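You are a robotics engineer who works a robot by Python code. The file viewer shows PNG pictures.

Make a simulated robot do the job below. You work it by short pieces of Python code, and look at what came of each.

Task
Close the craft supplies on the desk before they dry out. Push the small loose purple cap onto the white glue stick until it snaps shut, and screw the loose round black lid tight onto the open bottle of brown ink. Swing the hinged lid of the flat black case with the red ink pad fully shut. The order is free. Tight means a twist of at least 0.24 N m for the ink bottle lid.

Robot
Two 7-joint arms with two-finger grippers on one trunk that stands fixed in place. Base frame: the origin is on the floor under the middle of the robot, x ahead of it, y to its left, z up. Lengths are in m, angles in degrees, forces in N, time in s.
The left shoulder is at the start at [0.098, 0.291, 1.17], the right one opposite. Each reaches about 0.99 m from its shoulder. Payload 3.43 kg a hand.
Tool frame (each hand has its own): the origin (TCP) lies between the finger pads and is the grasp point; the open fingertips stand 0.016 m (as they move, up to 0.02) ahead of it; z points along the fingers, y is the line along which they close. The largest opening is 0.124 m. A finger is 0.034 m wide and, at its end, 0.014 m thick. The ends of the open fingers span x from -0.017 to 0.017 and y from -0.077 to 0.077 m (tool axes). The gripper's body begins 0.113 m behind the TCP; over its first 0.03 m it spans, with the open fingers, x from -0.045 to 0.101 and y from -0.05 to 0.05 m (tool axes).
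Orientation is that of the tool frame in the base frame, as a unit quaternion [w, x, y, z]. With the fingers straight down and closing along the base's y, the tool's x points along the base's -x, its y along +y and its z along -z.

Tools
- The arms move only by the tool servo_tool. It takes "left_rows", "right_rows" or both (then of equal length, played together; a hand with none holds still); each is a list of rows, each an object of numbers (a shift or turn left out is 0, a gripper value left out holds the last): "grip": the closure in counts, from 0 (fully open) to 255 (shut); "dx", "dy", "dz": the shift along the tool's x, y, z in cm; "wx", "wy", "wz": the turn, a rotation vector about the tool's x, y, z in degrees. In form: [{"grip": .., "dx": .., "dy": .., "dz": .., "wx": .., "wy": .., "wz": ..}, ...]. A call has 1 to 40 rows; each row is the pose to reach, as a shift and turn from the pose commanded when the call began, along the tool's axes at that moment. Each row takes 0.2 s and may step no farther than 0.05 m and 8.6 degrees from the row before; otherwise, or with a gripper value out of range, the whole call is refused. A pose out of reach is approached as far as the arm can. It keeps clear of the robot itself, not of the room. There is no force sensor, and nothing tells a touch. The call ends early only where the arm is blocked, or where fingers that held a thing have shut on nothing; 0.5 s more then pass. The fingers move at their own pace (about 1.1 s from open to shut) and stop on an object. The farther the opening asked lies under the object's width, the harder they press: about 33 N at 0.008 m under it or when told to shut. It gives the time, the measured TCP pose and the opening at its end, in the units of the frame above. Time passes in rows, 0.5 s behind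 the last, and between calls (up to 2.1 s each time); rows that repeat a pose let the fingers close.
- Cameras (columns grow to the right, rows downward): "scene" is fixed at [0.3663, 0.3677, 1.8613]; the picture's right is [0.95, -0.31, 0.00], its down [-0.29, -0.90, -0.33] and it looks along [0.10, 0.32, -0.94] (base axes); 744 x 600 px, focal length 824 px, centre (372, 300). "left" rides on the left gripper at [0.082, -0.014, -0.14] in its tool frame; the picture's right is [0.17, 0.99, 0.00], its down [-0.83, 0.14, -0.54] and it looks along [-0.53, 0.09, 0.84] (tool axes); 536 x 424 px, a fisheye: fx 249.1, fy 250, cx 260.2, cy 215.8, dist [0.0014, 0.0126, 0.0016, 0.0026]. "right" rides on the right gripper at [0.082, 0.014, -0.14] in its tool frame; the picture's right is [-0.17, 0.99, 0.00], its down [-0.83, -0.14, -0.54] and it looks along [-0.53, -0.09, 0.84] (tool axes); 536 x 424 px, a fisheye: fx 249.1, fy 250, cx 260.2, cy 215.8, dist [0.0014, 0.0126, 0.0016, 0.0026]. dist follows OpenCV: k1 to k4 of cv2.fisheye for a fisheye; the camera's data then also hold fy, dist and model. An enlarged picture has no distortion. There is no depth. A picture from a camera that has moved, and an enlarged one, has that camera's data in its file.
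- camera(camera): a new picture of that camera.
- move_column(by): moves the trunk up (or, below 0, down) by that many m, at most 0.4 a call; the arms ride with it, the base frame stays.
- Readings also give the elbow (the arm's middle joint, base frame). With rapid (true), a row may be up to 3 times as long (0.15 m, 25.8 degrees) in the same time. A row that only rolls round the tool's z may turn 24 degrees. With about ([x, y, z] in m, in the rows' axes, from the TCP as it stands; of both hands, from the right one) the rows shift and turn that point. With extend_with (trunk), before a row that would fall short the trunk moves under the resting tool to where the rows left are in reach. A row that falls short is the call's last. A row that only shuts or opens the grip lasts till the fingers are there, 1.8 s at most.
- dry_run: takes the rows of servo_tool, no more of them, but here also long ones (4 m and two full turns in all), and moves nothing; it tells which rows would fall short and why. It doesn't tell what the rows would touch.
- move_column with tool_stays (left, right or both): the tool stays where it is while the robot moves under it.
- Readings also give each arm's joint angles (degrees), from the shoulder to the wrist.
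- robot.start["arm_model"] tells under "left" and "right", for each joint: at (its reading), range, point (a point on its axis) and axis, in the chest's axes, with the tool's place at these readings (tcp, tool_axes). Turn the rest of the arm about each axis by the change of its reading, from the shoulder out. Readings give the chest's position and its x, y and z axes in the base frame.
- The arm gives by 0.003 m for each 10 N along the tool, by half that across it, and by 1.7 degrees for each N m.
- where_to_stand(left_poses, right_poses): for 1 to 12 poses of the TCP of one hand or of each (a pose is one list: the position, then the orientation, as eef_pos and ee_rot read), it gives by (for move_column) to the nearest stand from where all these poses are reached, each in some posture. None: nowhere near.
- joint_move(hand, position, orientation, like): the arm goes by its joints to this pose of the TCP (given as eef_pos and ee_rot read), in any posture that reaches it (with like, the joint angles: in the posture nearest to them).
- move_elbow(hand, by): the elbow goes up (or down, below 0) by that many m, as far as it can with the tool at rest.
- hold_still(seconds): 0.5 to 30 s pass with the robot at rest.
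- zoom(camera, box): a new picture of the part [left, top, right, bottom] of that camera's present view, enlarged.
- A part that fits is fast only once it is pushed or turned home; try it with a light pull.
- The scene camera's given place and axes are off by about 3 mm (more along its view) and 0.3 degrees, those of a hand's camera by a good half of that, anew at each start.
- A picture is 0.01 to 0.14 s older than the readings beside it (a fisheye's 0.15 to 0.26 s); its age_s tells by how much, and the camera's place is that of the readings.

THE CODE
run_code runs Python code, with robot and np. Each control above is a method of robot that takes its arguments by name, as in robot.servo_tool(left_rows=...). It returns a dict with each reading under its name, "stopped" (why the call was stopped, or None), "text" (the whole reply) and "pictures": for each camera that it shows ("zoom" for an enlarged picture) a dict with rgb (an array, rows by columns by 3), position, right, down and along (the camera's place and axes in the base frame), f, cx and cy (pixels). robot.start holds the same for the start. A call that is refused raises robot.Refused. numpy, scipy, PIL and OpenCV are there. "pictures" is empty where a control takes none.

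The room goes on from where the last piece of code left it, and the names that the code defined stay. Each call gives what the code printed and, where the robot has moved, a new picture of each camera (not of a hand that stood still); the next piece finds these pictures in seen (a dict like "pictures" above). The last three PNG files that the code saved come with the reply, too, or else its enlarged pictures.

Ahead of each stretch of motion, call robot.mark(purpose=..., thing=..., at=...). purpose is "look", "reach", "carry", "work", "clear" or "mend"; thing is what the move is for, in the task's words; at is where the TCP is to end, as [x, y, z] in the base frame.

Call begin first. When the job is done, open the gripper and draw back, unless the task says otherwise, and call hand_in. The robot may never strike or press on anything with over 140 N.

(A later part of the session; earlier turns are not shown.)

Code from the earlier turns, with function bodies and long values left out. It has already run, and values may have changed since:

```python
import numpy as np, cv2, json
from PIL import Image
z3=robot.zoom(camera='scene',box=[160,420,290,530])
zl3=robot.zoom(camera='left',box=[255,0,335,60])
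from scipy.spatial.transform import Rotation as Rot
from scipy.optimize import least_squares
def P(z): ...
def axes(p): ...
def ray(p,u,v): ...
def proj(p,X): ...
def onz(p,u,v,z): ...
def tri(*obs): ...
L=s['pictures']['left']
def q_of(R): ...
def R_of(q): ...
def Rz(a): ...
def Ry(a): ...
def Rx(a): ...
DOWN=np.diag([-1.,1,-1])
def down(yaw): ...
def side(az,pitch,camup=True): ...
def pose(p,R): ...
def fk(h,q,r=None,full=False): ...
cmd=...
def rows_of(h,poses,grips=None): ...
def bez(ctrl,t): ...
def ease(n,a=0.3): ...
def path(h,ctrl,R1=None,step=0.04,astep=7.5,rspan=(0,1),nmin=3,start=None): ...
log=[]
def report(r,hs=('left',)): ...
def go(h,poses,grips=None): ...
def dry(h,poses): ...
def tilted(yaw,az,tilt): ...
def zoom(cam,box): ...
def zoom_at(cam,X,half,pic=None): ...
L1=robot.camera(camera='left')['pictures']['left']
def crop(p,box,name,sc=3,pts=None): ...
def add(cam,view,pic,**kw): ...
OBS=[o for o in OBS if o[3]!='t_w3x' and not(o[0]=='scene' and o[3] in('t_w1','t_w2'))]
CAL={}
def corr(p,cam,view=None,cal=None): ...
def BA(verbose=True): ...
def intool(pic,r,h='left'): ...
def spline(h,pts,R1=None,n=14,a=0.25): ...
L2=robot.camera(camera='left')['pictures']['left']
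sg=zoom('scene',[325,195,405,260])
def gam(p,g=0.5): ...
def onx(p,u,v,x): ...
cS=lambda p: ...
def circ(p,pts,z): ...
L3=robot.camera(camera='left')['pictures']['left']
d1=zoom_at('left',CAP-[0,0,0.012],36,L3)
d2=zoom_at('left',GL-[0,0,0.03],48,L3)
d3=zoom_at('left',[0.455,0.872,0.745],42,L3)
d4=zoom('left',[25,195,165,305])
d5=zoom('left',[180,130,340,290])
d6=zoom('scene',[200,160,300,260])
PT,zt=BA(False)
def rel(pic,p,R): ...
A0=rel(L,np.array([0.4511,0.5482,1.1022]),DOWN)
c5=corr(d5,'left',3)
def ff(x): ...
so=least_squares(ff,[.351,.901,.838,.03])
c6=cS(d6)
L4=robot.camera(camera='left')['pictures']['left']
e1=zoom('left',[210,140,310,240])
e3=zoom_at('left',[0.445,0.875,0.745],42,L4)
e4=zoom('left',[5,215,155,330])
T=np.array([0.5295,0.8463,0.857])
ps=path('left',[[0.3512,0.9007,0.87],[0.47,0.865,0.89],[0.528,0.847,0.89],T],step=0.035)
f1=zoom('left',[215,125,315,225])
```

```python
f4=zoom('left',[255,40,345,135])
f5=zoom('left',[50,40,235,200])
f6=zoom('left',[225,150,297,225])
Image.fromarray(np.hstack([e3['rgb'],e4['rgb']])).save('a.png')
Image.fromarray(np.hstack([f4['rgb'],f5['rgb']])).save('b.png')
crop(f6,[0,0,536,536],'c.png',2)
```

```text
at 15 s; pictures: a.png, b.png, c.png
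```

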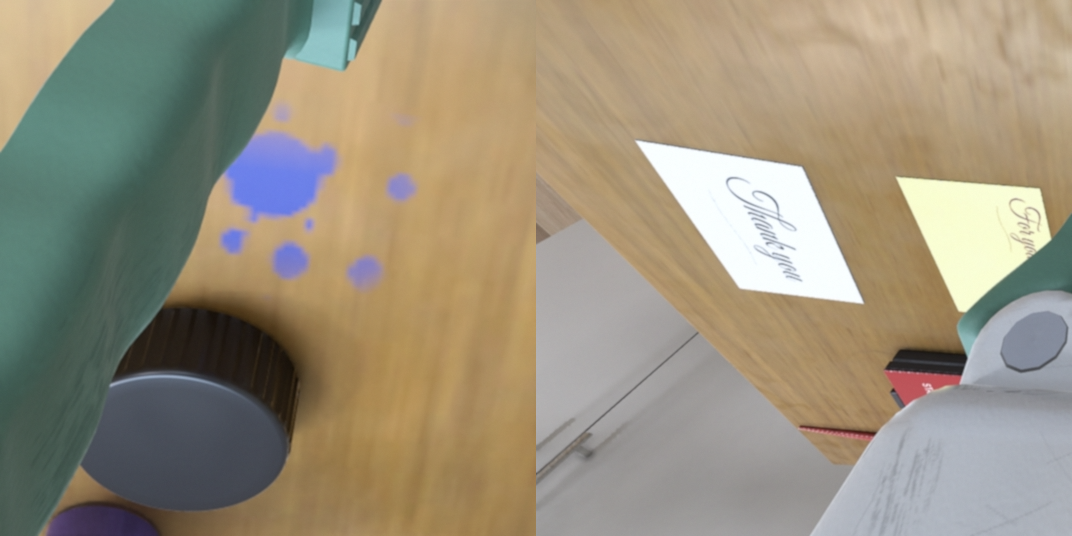

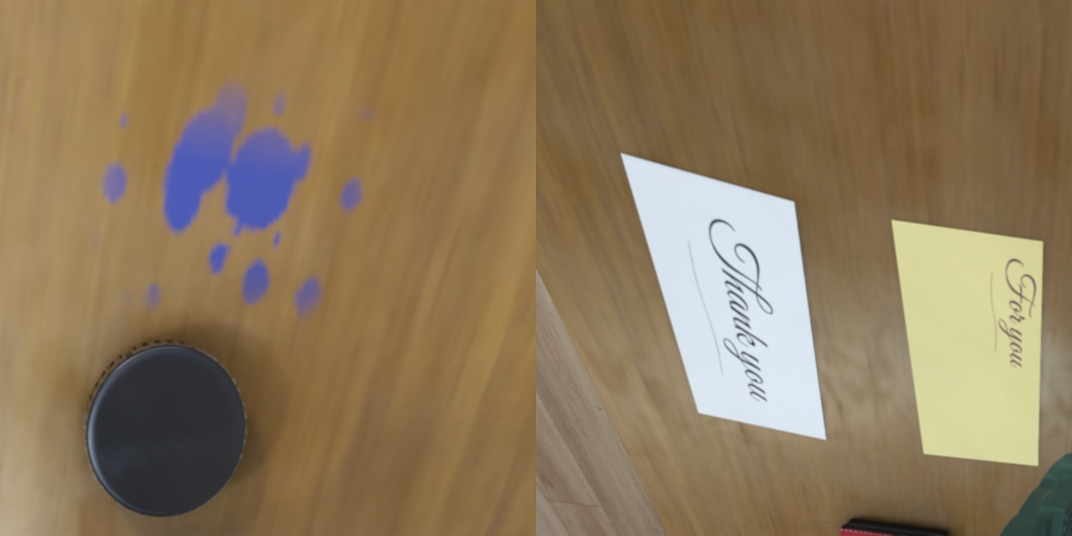

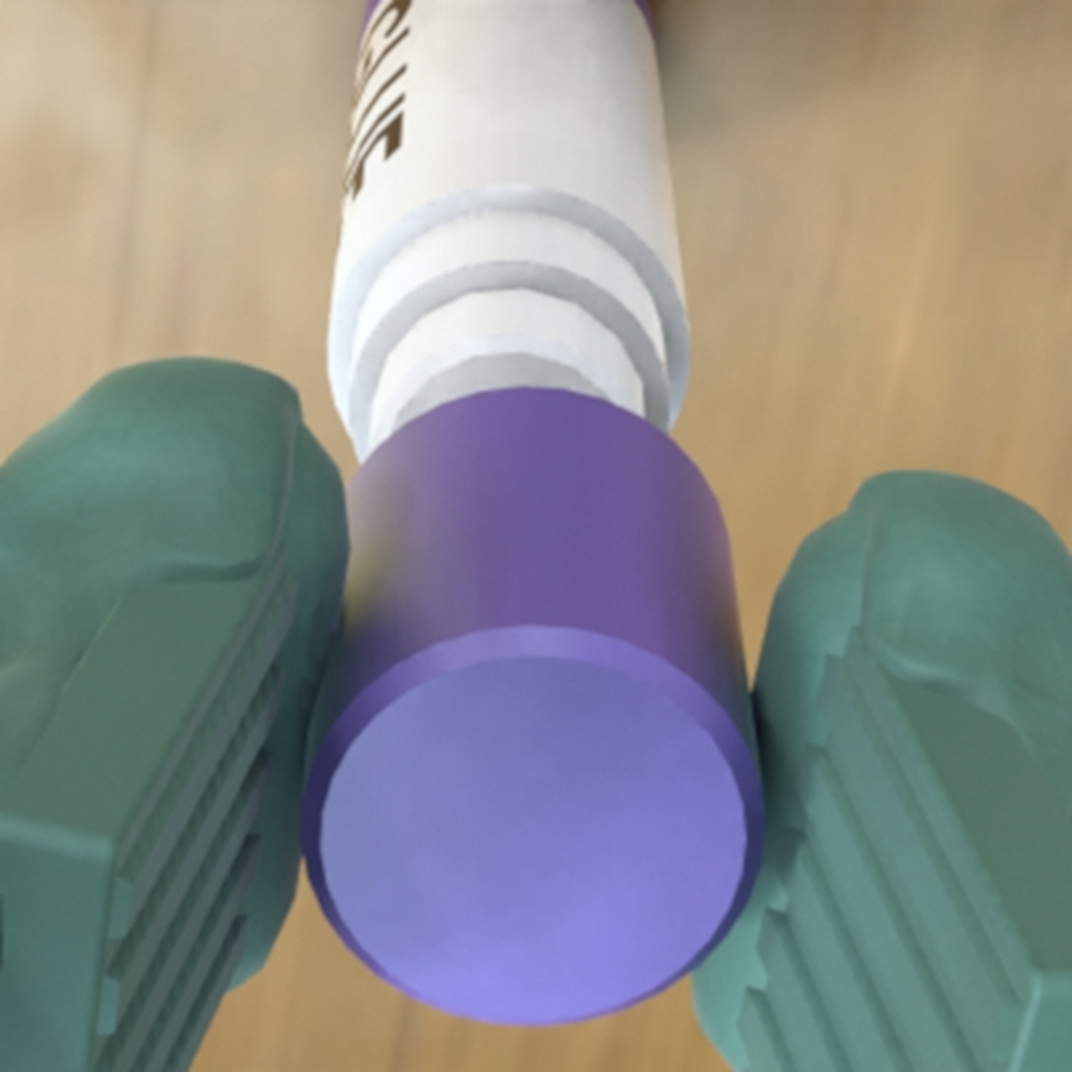

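```python
add('left',4,e3,t_s1=(401,187),t_s2=(365,272),t_s3=(290,259))
add('left',4,e4,t_w1=(99,140),t_w2=(267,167),t_w3=(202,288),t_w4=(328,303),t_y1=(360,177),t_y2=(504,188),cFL=(348,370))
add('left',5,f4,t_s1=(351,194),t_s2=(307,297),t_s3=(256,282),lidc=(166,429))
add('left',5,f5,t_w1=(84.5,153),t_w2=(258,202),t_w3=(162,412),t_w4=(290,440),t_y1=(355,220),t_y2=(507,241),t_y3=(388,454),t_y4=(502,466))
PT,zt=BA(False);print(zt,PT['capc'],PT['gluec'],PT['lidc'],CAL['left']*1000)
def circr(p,pts,rad,z0):
    def f(x):
        X=np.array([onz(p,u,v,x[2])[:2] for u,v in pts]);return np.linalg.norm(X-x[:2],axis=1)-rad
    X=np.array([onz(p,u,v,z0)[:2] for u,v in pts]);c=circ(p,pts,z0)[0]
    return least_squares(f,[c[0],c[1],z0],x_scale=1e-3).x.round(4)
def circz(p,pts,rad,z):
    X=np.array([onz(p,u,v,z)[:2] for u,v in pts]);c=circ(p,pts,z)[0]
    so=least_squares(lambda x:np.linalg.norm(X-x,axis=1)-rad,c[:2],x_scale=1e-3);return so.x.round(4),np.abs(so.fun).max().round(5)
c4=corr(e1,'left',4);c5=corr(f6,'left',5);c51=corr(f1,'left',5)
hc=PT['capc'][2]-zt
print('cap at grasp',circ(c4,[(194,370),(220,322),(272,302),(325,320),(351,367),(325,416),(270,435),(218,416)],zt+hc),circz(c4,[(203,240),(230,213),(272,203),(315,216),(343,250)],0.0108,zt))
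dz=c5['position'][2]-c4['position'][2];print('dz',dz,'cap bottom z',zt+dz)
h=lambda L_:[(u/2,v/2) for u,v in L_]
top=h([(321,835),(385,707),(533,657),(680,703),(746,832),(685,962),(535,1018),(385,965)])
bot=h([(362,463),(420,413),(470,394),(527,386),(600,397),(660,428),(710,490)])
print('cap top',circ(c5,top,zt+hc+dz),'bottom',circz(c5,bot,0.0108,zt+dz))
print('glue base',circz(c51,[(186,150),(196,128),(215,114),(235,110),(260,117),(280,135),(288,155)],0.0108,zt))
sh=h([(328,350),(345,280),(400,220),(455,192),(510,184),(570,194),(630,228),(675,285),(689,340)])
for z in (0.795,0.798,0.801):print('shoulder',z,circ(c5,sh,z))
nk=h([(350,410),(372,340),(430,282),(510,260),(590,278),(645,330),(668,400)])
for z in (0.804,0.807,0.81):print('neck',z,circ(c5,nk,z))
print('glue top',circz(c5,h([(395,420),(430,378),(470,358),(520,352),(570,366),(612,400)]),0.0072,PT['gluec'][2]))
cd=corr(d2,'left',3)
for z in (0.795,0.798,0.801):print(z,circz(cd,[(253,252),(268,237),(295,233),(320,243),(335,265)],0.0108,z),circz(cS(sg),[(418,228),(440,268),(488,284),(535,268),(560,222)],0.0108,z))
```

```text
0.7425010013009482 [0.3507 0.8996 0.7697] [0.5288 0.845  0.8166] [0.4791 0.8599 0.7548] [-0.8333 -0.6478 -1.6647 -0.3512  1.1317  0.2851]
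cap at grasp (array([0.351 , 0.8999, 0.0099]), np.float64(0.0002)) (array([0.3503, 0.8997]), np.float64(0.00018))
dz 0.08721453556835279 cap bottom z 0.829715536869301
cap top (array([0.5291, 0.8468, 0.01  ]), np.float64(0.0001)) bottom (array([0.5286, 0.8465]), np.float64(7e-05))
glue base (array([0.5286, 0.8452]), np.float64(0.00021))
shoulder 0.795 (array([0.5312, 0.8458, 0.0113]), np.float64(0.0001))
shoulder 0.798 (array([0.53  , 0.8456, 0.0111]), np.float64(0.0001))
shoulder 0.801 (array([0.5287, 0.8454, 0.011 ]), np.float64(0.0001))
neck 0.804 (array([0.5308, 0.8459, 0.0095]), np.float64(0.0001))
neck 0.807 (array([0.5295, 0.8456, 0.0094]), np.float64(0.0001))
neck 0.81 (array([0.5282, 0.8454, 0.0092]), np.float64(0.0001))
glue top (array([0.5289, 0.8455]), np.float64(3e-05))
0.795 (array([0.5387, 0.8428]), np.float64(0.00046)) (array([0.5295, 0.8476]), np.float64(0.00024))
0.798 (array([0.5338, 0.8436]), np.float64(0.00047)) (array([0.529 , 0.8463]), np.float64(0.00021))
0.801 (array([0.5289, 0.8444]), np.float64(0.00049)) (array([0.5286, 0.845 ]), np.float64(0.00018))
at 15 s; pictures: none, as the robot has not moved
```

```python
T=np.array([0.5296,0.8452,0.838])
robot.mark(purpose='carry',thing='small purple cap',at=T.tolist())
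r=go('left',path('left',[[0.5296,0.8452,0.853],T],nmin=5))
g1=zoom('left',[225,150,297,225]);g2=zoom('left',[215,125,315,225])
crop(g1,[0,0,536,536],'c.png',2);Image.fromarray(g2['rgb']).save('b.png')
print(g1['position']-f6['position'])
```

```text
left t 16.3 pos [0.5294 0.8458 0.8373] err mm [-0.2  0.6 -0.7] rot err [ 0.   -0.    0.23] w 0.0218 q [-38.5, 127.4, 6.4, 35.8, -39.9, 58.6, 94.5] elbow [0.3349, 0.5925, 1.2061] chest [0.0827, 0.0004, 1.1807]
[ 0.001  -0.0009 -0.0181]
at 16 s; pictures: scene, left, c.png, b.png
```

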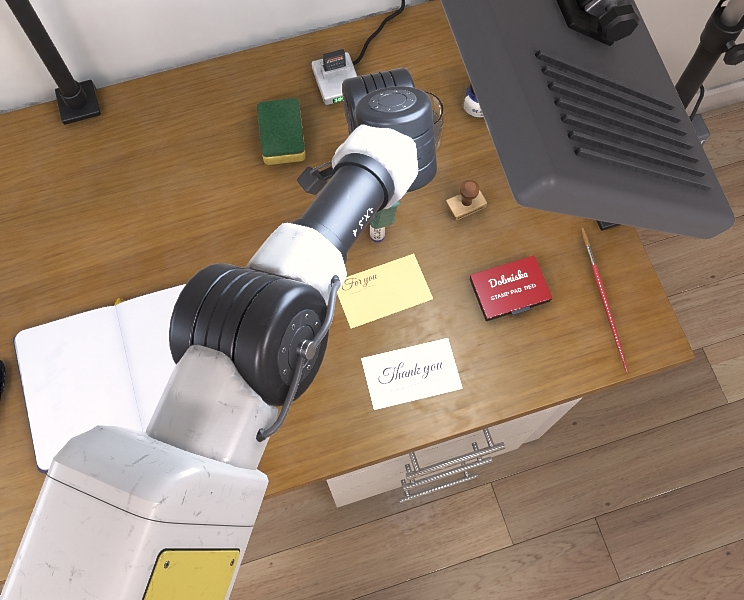

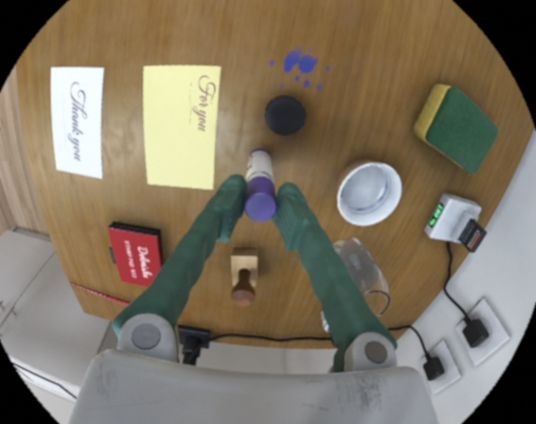

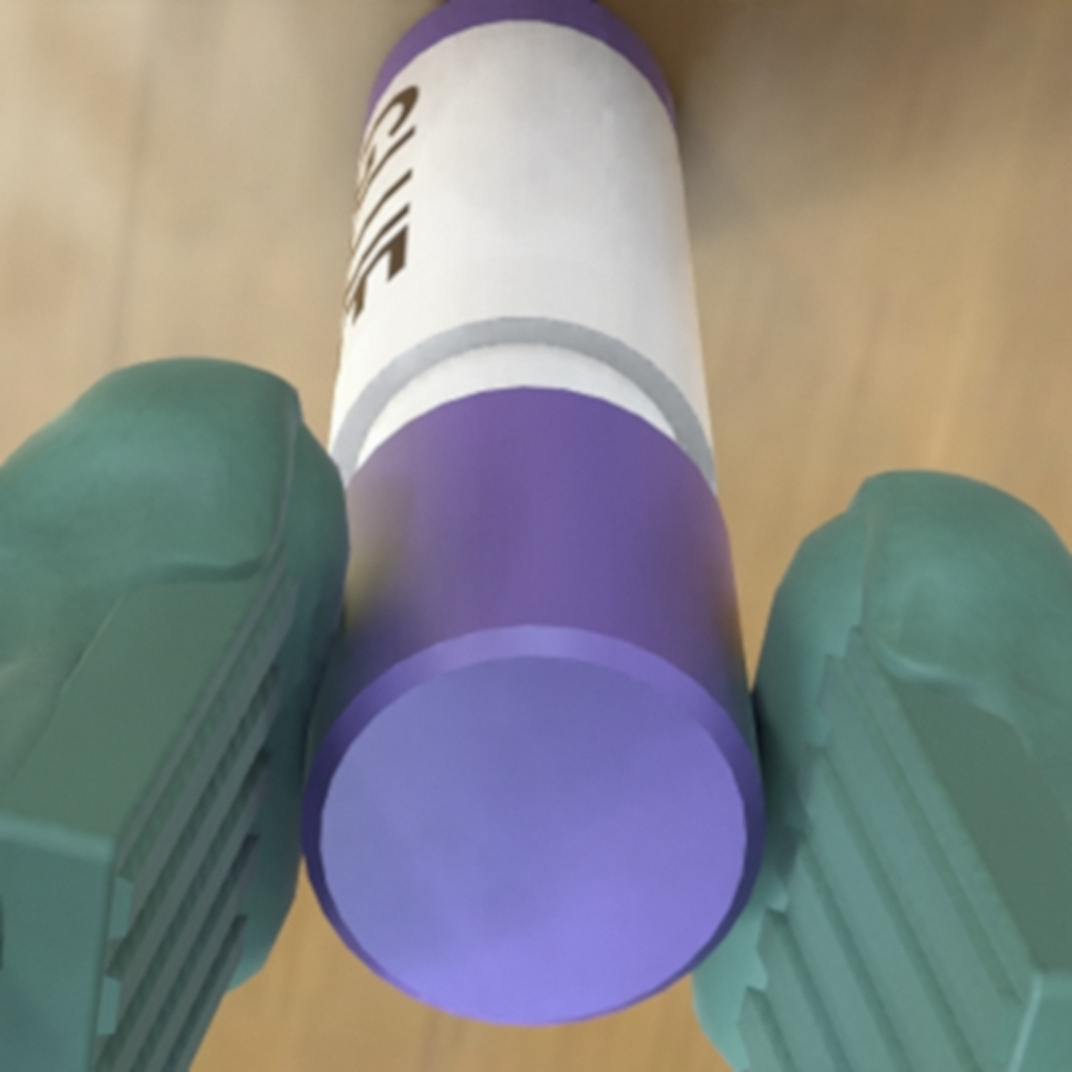

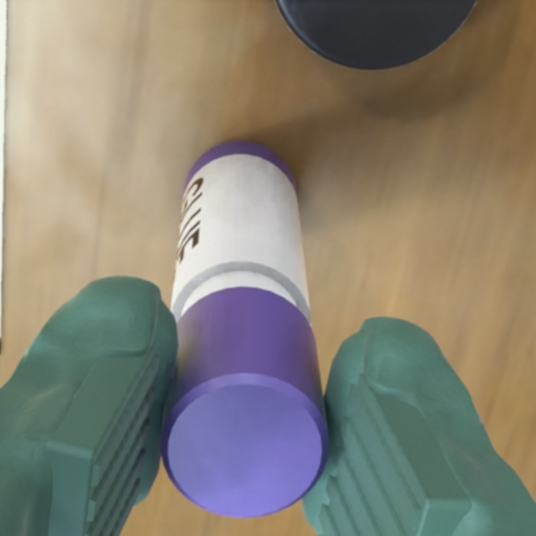

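```python
c6=corr(g1,'left',5)
c6['position']=c5['position']+[0.0001,-0.0011,-0.019]
a=circz(c6,bot,0.0108,zt+dz-0.019);b=circz(c6,h([(333,450),(360,390),(420,340),(520,316),(620,340),(680,395),(712,460)]),0.011,0.801)
print(a,b)
if np.linalg.norm(a[0]-b[0])<0.0008:
    T=np.array([0.5296,0.8452,0.8215])
    robot.mark(purpose='work',thing='small purple cap',at=T.tolist())
    r=go('left',path('left',[T],nmin=7))
    g3=zoom('left',[225,150,297,225]);g4=zoom('scene',[345,190,415,250])
    crop(g3,[0,0,536,536],'c.png',2);Image.fromarray(g4['rgb']).save('b.png')
    print(g3['position']-f6['position'])
```

```text
(array([0.5289, 0.8455]), np.float64(7e-05)) (array([0.5294, 0.8452]), np.float64(0.00016))
left t 17.9 pos [0.5315 0.8453 0.8287] err mm [1.9 0.1 7.2] rot err [ 0.11 -0.23  0.11] w 0.0218 q [-40.6, 127.3, 7.6, 35.1, -38.6, 58.3, 95.4] elbow [0.333, 0.5975, 1.1985] chest [0.0809, -0.0011, 1.1815]
[ 0.0002 -0.001  -0.0285]
at 18 s; pictures: scene, left, c.png, b.png
```

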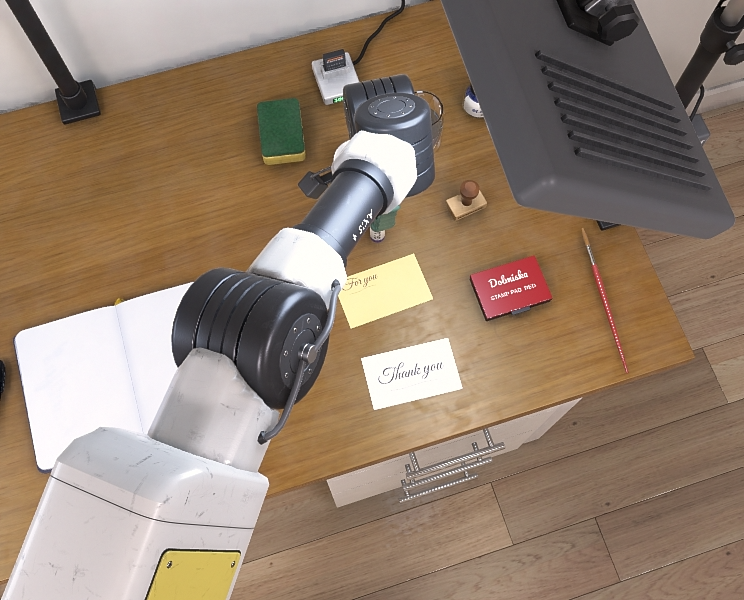

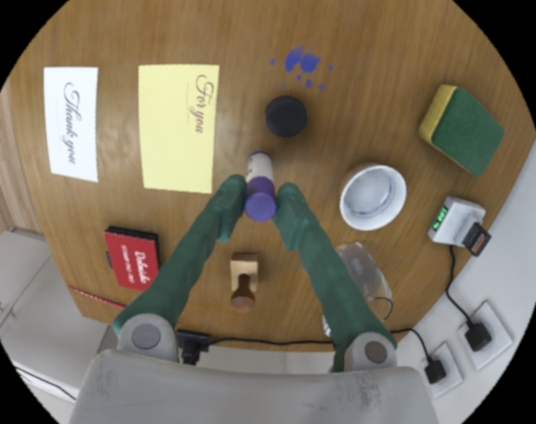

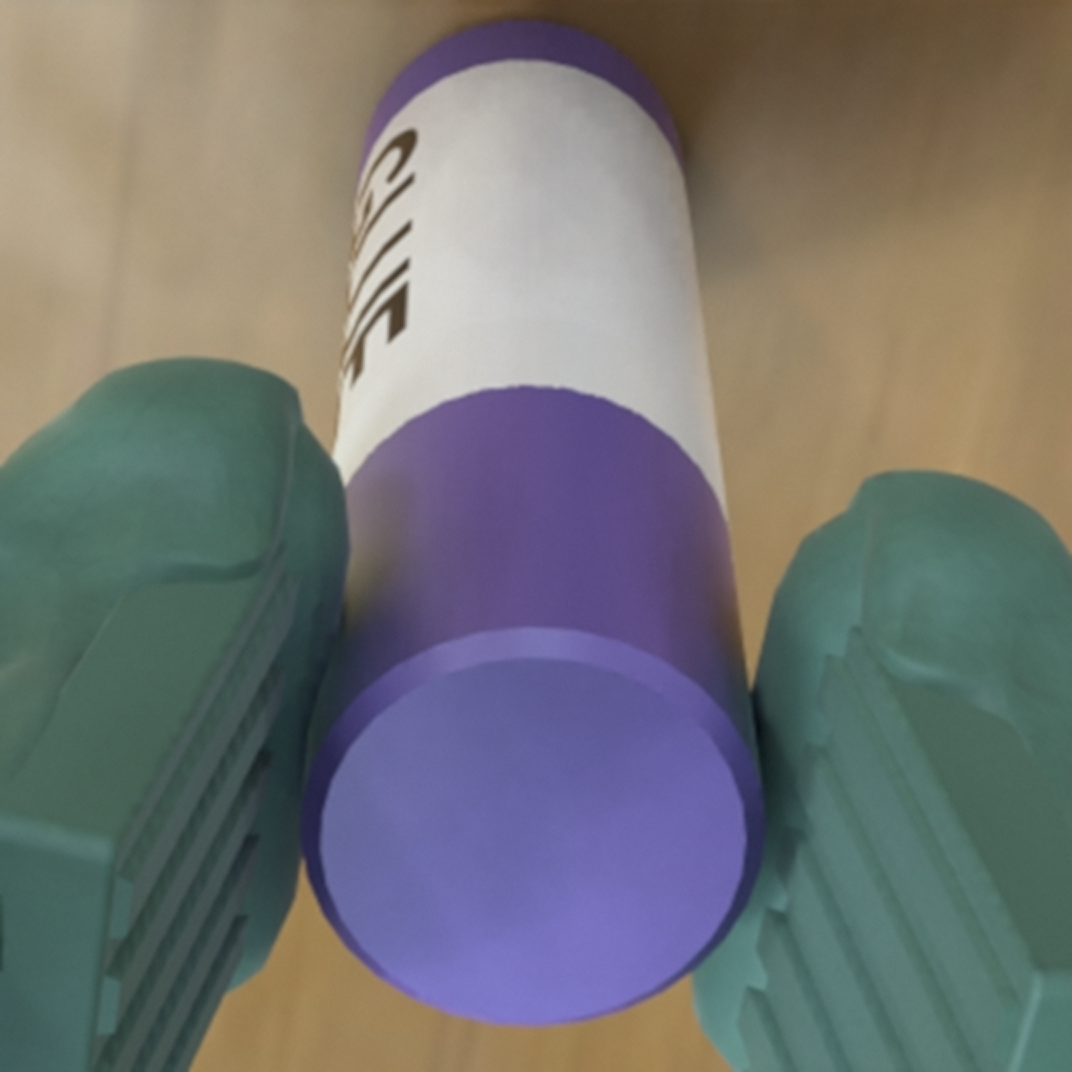

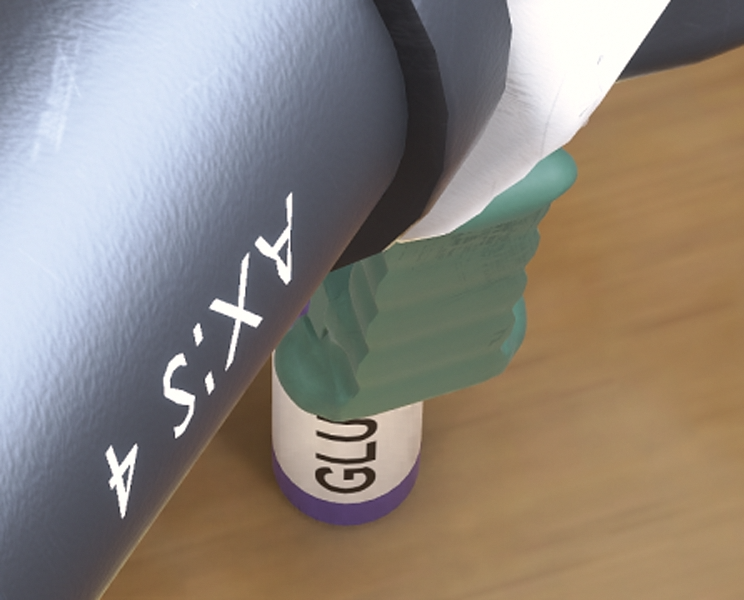

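```python
T=np.array([0.5296,0.8452,0.834])
robot.mark(purpose='work',thing='small purple cap',at=T.tolist())
r=go('left',path('left',[T],nmin=3))
g5=zoom('left',[225,150,297,225]);g6=zoom('scene',[345,190,415,250])
Image.fromarray(np.hstack([g3['rgb'],g5['rgb']])).save('c.png');Image.fromarray(np.hstack([g4['rgb'],g6['rgb']])).save('b.png')
print(g5['position']-g3['position'])
sb=zoom('scene',[185,445,265,510])
Image.fromarray(sb['rgb']).save('a.png')
```

```text
left t 19.0 pos [0.5298 0.8443 0.834 ] err mm [ 0.2 -0.9  0. ] rot err [ 0.   -0.    0.11] w 0.0218 q [-38.9, 127.3, 6.9, 36.0, -39.7, 58.2, 94.7] elbow [0.3336, 0.5955, 1.2065] chest [0.0804, 0.0007, 1.1812]
[-0.0003  0.0002  0.0055]
at 19 s; pictures: scene, left, c.png, b.png, a.png
```

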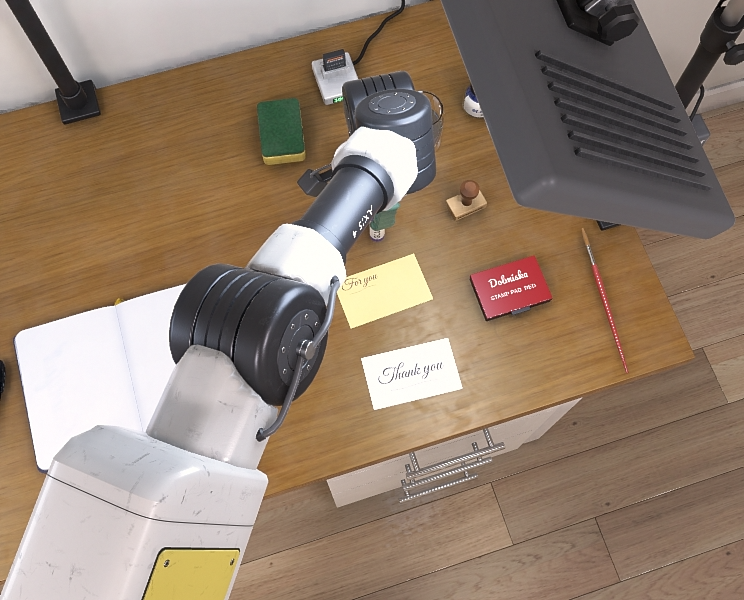

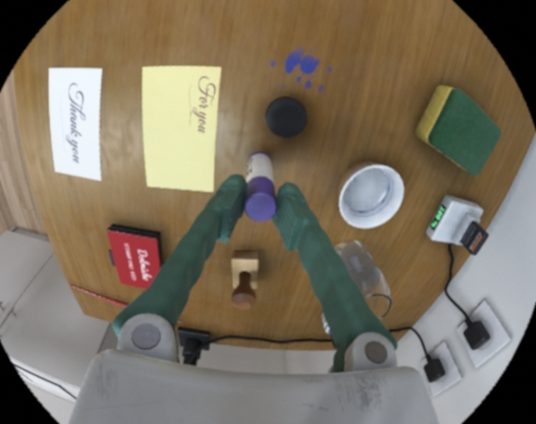

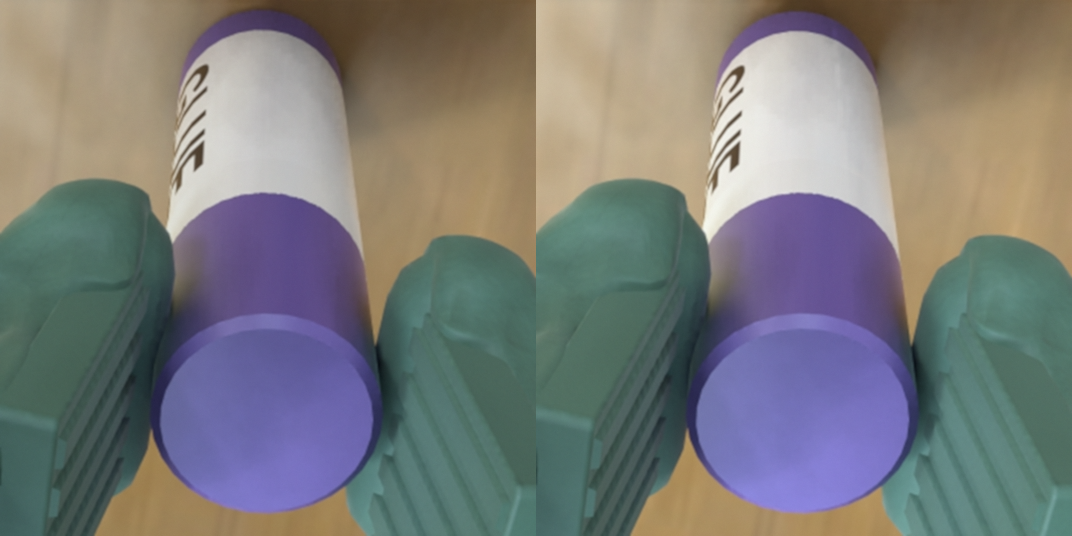

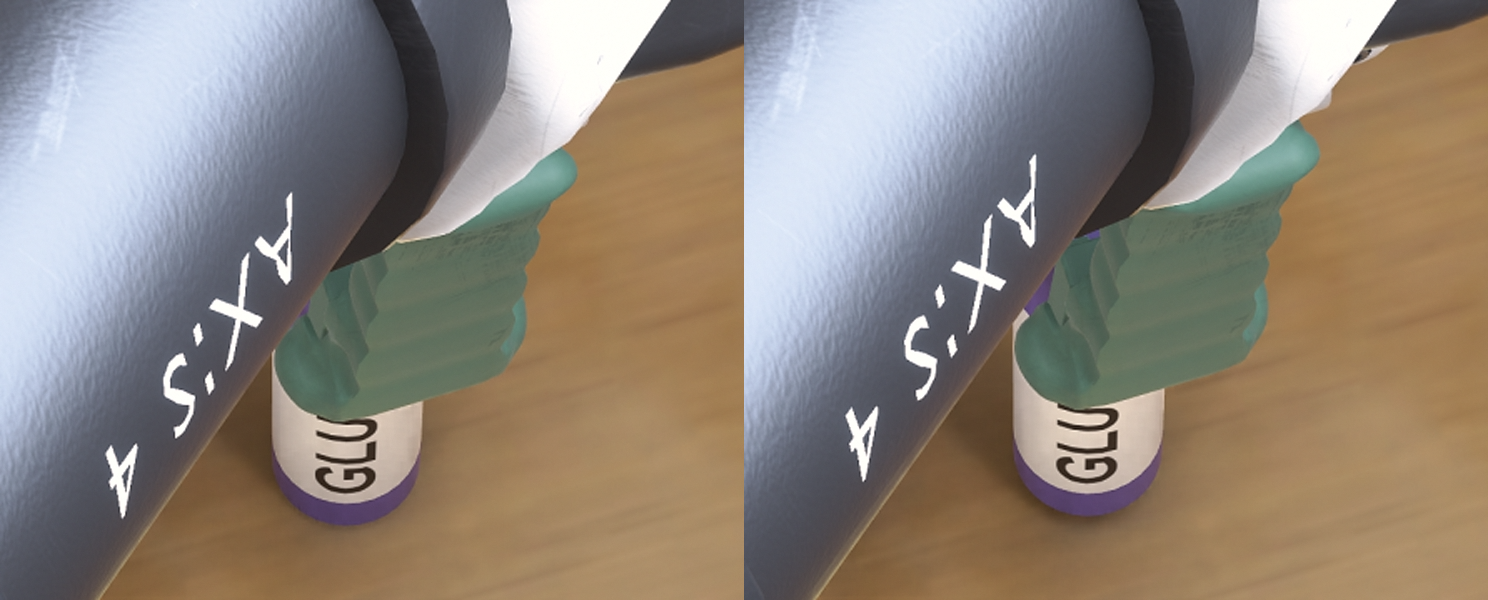

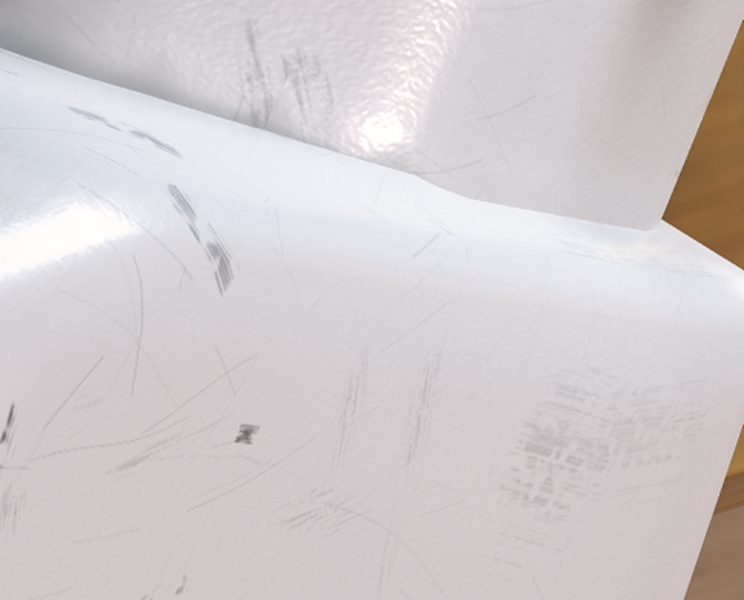

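```python
T=np.array([0.5296,0.8452,0.8281])
robot.mark(purpose='carry',thing='white glue stick',at=T.tolist())
ps=path('left',[T],nmin=3)
r=go('left',ps)
robot.mark(purpose='clear',thing='white glue stick',at=T.tolist())
r=go('left',[ps[-1]],[132])
T=np.array([0.4798,0.8598,0.790])
robot.mark(purpose='reach',thing='round black lid',at=T.tolist())
r=go('left',path('left',[[0.49,0.8452,0.834],[0.4798,0.8598,0.832],T],nmin=7))
L7=robot.camera(camera='left')['pictures']['left']
h1=zoom('left',[185,115,335,265]);h2=zoom('left',[225,150,297,225])
Image.fromarray(h1['rgb']).save('a.png');crop(h2,[0,0,536,536],'c.png',2)
```

```text
left t 19.9 pos [0.53   0.8442 0.8284] err mm [ 0.4 -1.   0.3] rot err [ 0.   -0.    0.11] w 0.0218 q [-39.8, 127.2, 7.4, 35.8, -39.1, 58.0, 95.1] elbow [0.3341, 0.5937, 1.2027] chest [0.0804, 0.0005, 1.1812]
left t 20.9 pos [0.5305 0.8449 0.8278] err mm [ 0.9 -0.3 -0.3] rot err [ 0.   -0.    0.11] w 0.0597 q [-39.8, 127.1, 7.5, 35.9, -39.1, 57.8, 95.1] elbow [0.3341, 0.5937, 1.2027] chest [0.0805, 0.0007, 1.1812]
left t 22.8 pos [0.4798 0.8593 0.7891] err mm [ 0.  -0.5 -0.9] rot err [0. 0. 0.] w 0.0597 q [-37.9, 120.9, 8.7, 42.8, -38.5, 50.2, 92.3] elbow [0.3005, 0.6169, 1.1983] chest [0.0805, 0.0007, 1.1812]
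at 23 s; pictures: scene, left, a.png, c.png
```

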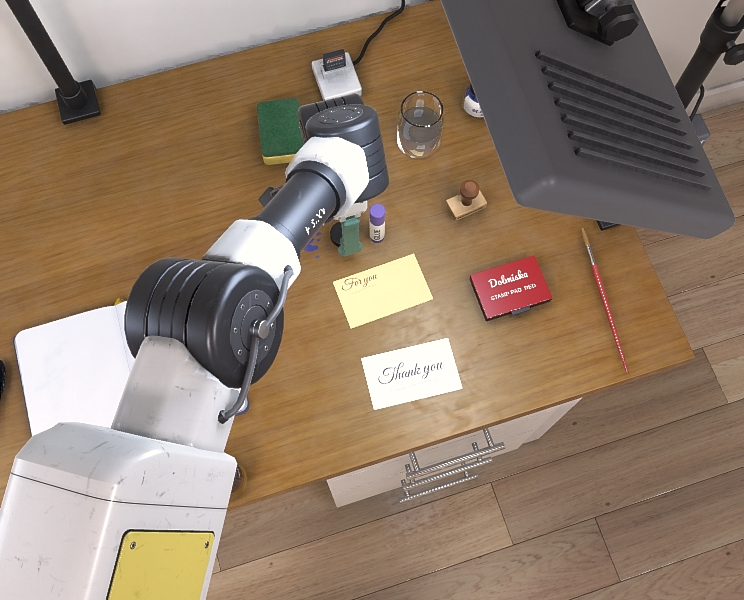

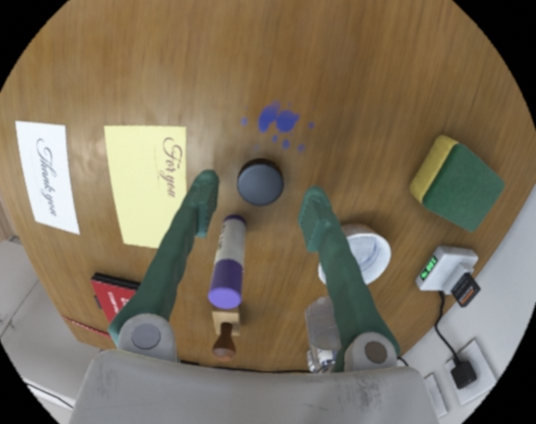

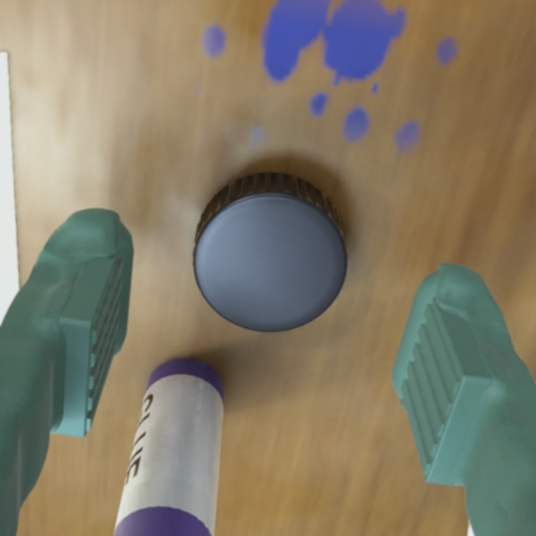

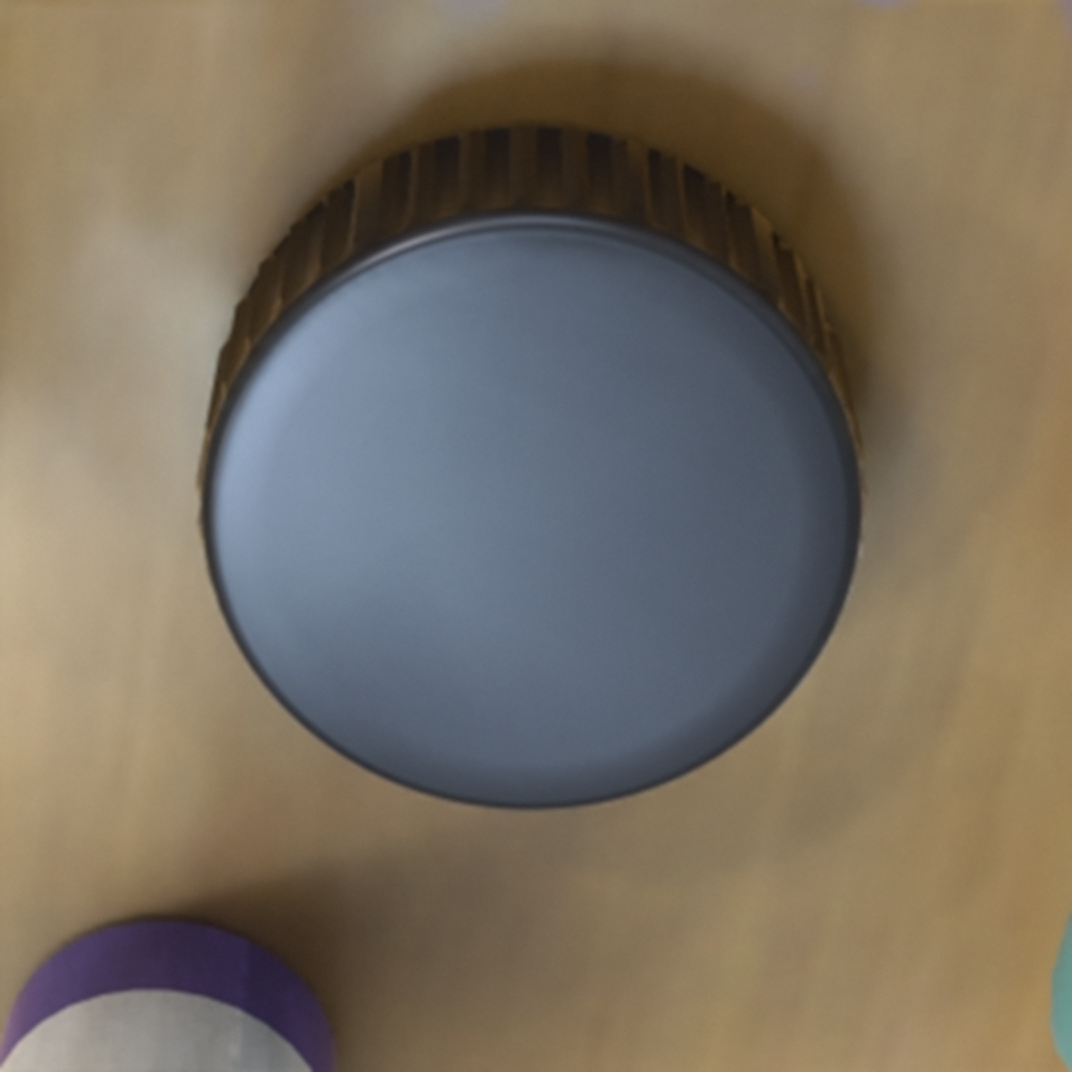

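```python
add('left',7,h1,t_s1=(447,50),t_s2=(407,136),t_s3=(356,123))
add('left',7,h2,lidc=(266,252))
PT,zt=BA(False);print(zt,PT['lidc'],CAL['left']*1000)
c7=corr(h1,'left',7);c72=corr(h2,'left',7)
def ff(x):
    X=np.array([[0.012,-x[3],0],[-.012,-x[3],0],[.012,x[3],0],[-.012,x[3],0]])@cmd['left'][1].T+x[:3]
    return (proj(c7,X)-[[90,321],[84,437],[464,374],[426,483]]).ravel()
so=least_squares(ff,[.48,.86,.816,.03]);print('pad rear centre',so.x,so.fun.round(1))
ltop=h([(203,510),(290,310),(535,212),(770,300),(862,510),(770,718),(530,810),(295,720)])
lbot=h([(235,310),(300,220),(410,148),(535,123),(650,146),(750,205),(820,290)])
print('lid',circ(c72,ltop,PT['lidc'][2]-0.0005),circ(c72,lbot,zt))
cz=cS(z3)
rim=[(278,305),(300,248),(357,221),(412,243),(436,298),(413,357),(357,382),(300,360)]
for z in (0.785,0.79,0.795,0.80,0.805):
    print(z,circ(cz,rim,z),circ(corr(zl3,'left',0),[(177,70),(186,120),(210,150),(237,158),(275,140),(300,100),(309,45),(300,5),(190,10)],z))
print('base',circ(cz,[(440,225),(480,270),(494,325),(478,380),(440,418),(385,435),(335,425)],zt+0.003),circ(corr(zl3,'left',0),[(143,110),(150,175),(175,222),(212,239),(250,228)],zt+0.003))
h3=zoom('scene',[310,190,400,265])
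```

```text
0.7418734260992498 [0.4798 0.8601 0.7542] [-0.7318 -0.9805 -1.0237 -0.944   1.194   0.6629]
pad rear centre [0.4781 0.8595 0.8157 0.0311] [ 0.6 -0.7 -0.6  0.1  0.4  1.  -0.5 -0.3]
lid (array([0.4814, 0.8605, 0.0184]), np.float64(0.0001)) (array([0.4811, 0.8604, 0.0187]), np.float64(0.0001))
0.785 (array([0.23  , 0.5674, 0.0187]), np.float64(0.0004)) (array([0.2285, 0.567 , 0.0186]), np.float64(0.0002))
0.79 (array([0.2306, 0.5665, 0.0186]), np.float64(0.0004)) (array([0.23  , 0.5666, 0.0184]), np.float64(0.0002))
0.795 (array([0.2312, 0.5656, 0.0185]), np.float64(0.0004)) (array([0.2316, 0.5663, 0.0182]), np.float64(0.0002))
0.8 (array([0.2319, 0.5647, 0.0184]), np.float64(0.0004)) (array([0.2331, 0.566 , 0.018 ]), np.float64(0.0002))
0.805 (array([0.2325, 0.5637, 0.0183]), np.float64(0.0004)) (array([0.2346, 0.5656, 0.0178]), np.float64(0.0002))
base (array([0.2302, 0.5672, 0.0265]), np.float64(0.0006)) (array([0.2303, 0.5674, 0.0254]), np.float64(0.0005))
at 23 s; pictures: 205_zoom.png
```

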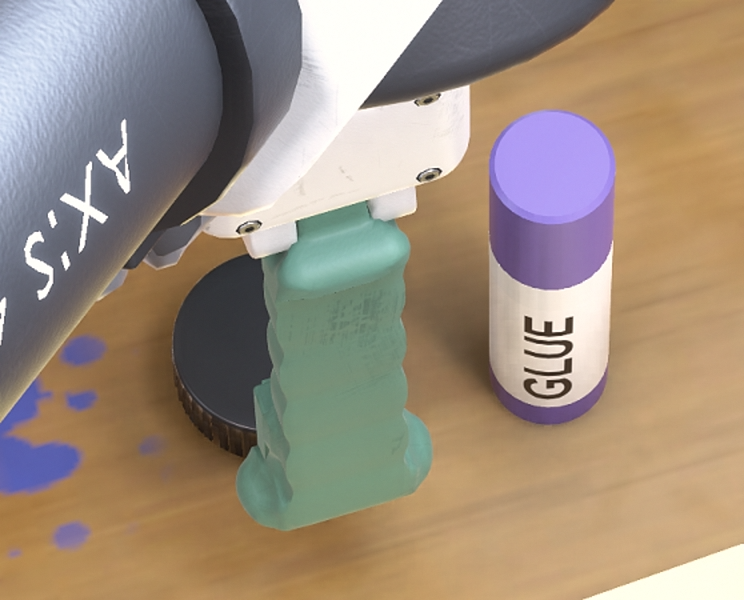

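```python
OBS=[o for o in OBS if o[3]!='lidc']
h4=zoom('left',[5,105,200,255])
Image.fromarray(h4['rgb']).save('a.png')
PT,zt=BA(False);print(zt,CAL['left']*1000)
c=cS(h3)
print('tip',np.mean([onz(c,u,v,0.778) for u,v in [(236,488),(433,452)]],0))
print('screws',np.mean([onz(c,u,v,0.905) for u,v in [(249,228),(429,176)]],0))
print('hinge',np.mean([onz(c,u,v,0.883) for u,v in [(250,258),(416,213)]],0))
print('lid base scene',circ(cS(sg),[(58,412),(85,455),(130,481),(175,486),(225,470),(265,432),(284,380)],zt))
for z in (0.752,0.754,0.756):print(z,circ(cS(sg),[(51,347),(85,273),(166,243),(248,273),(282,345),(248,421),(166,452),(85,423)],z),circ(corr(h2,'left',7),ltop,z),circ(corr(f4,'left',5),[(88,440),(108,375),(168,344),(225,372),(245,425),(222,488),(163,516),(108,492)],z),circ(corr(d3,'left',3),[(107,358),(135,316),(195,298),(265,320),(302,372),(278,418),(215,438),(140,412)],z))
c7=corr(h1,'left',7)
so=least_squares(ff,[.48,.86,.816,.03]);print('pad rear centre',so.x,so.fun.round(1),circ(corr(h2,'left',7),lbot,zt))
```

```text
0.7418831619709043 [-0.7126 -0.9569 -0.9262 -1.0279  1.1006  0.6281]
tip [0.4814 0.8225 0.778 ]
screws [0.4825 0.8135 0.905 ]
hinge [0.4824 0.8183 0.883 ]
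lid base scene (array([0.4807, 0.8603, 0.0185]), np.float64(0.0003))
0.752 (array([0.4812, 0.8614, 0.0183]), np.float64(0.0001)) (array([0.4822, 0.8606, 0.0186]), np.float64(0.0001)) (array([0.4808, 0.8606, 0.0183]), np.float64(0.0002)) (array([0.4834, 0.8599, 0.0184]), np.float64(0.0004))
0.754 (array([0.481 , 0.8605, 0.0183]), np.float64(0.0001)) (array([0.4813, 0.8605, 0.0184]), np.float64(0.0001)) (array([0.4806, 0.8604, 0.0182]), np.float64(0.0002)) (array([0.4813, 0.8602, 0.0182]), np.float64(0.0004))
0.756 (array([0.4808, 0.8596, 0.0183]), np.float64(0.0001)) (array([0.4803, 0.8603, 0.0181]), np.float64(0.0001)) (array([0.4803, 0.8602, 0.018 ]), np.float64(0.0002)) (array([0.4791, 0.8605, 0.018 ]), np.float64(0.0003))
pad rear centre [0.4782 0.8595 0.8157 0.0311] [ 0.6 -0.7 -0.6  0.1  0.4  1.  -0.5 -0.3] (array([0.4812, 0.8604, 0.0187]), np.float64(0.0001))
at 23 s; pictures: a.png
```

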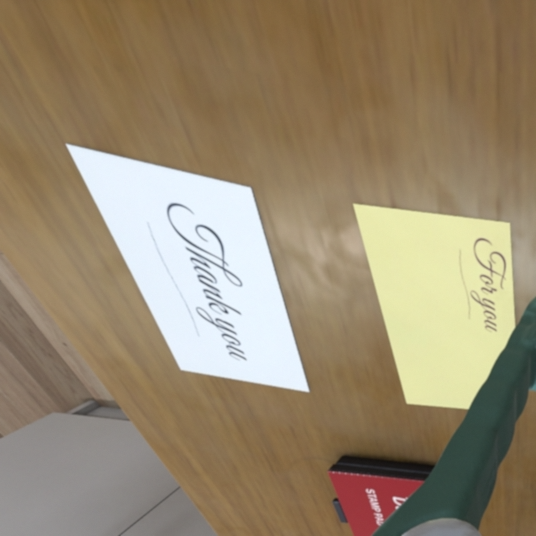

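```python
add('left',7,h4,t_w1=(65,144),t_w2=(250,187),t_w3=(181,370),t_w4=(309,392),t_y1=(353,204),t_y2=(510,223),t_y3=(407,404))
T=np.array([0.4800,0.8604,0.7638])
robot.mark(purpose='reach',thing='round black lid',at=T.tolist())
ps=path('left',[T],nmin=4)
r=go('left',ps+[ps[-1]],[136,142,148,154,255])
L8=robot.camera(camera='left')['pictures']['left']
i1=zoom('left',[215,145,305,235]);i2=zoom('scene',[310,195,400,270]);i3=zoom('left',[185,115,335,265]);i4=zoom('left',[0,105,200,275])
crop(i1,[0,0,536,536],'c.png',2);Image.fromarray(i2['rgb']).save('b.png');Image.fromarray(np.hstack([i3['rgb'],i4['rgb']])).save('a.png')
```

```text
left t 24.9 pos [0.4811 0.8599 0.7631] err mm [ 1.1 -0.5 -0.7] rot err [0. 0. 0.] w 0.0366 q [-43.9, 121.0, 11.6, 40.5, -34.8, 50.4, 94.7] elbow [0.3055, 0.6184, 1.1793] chest [0.0806, 0.0007, 1.1812]
at 25 s; pictures: scene, left, c.png, b.png, a.png
```

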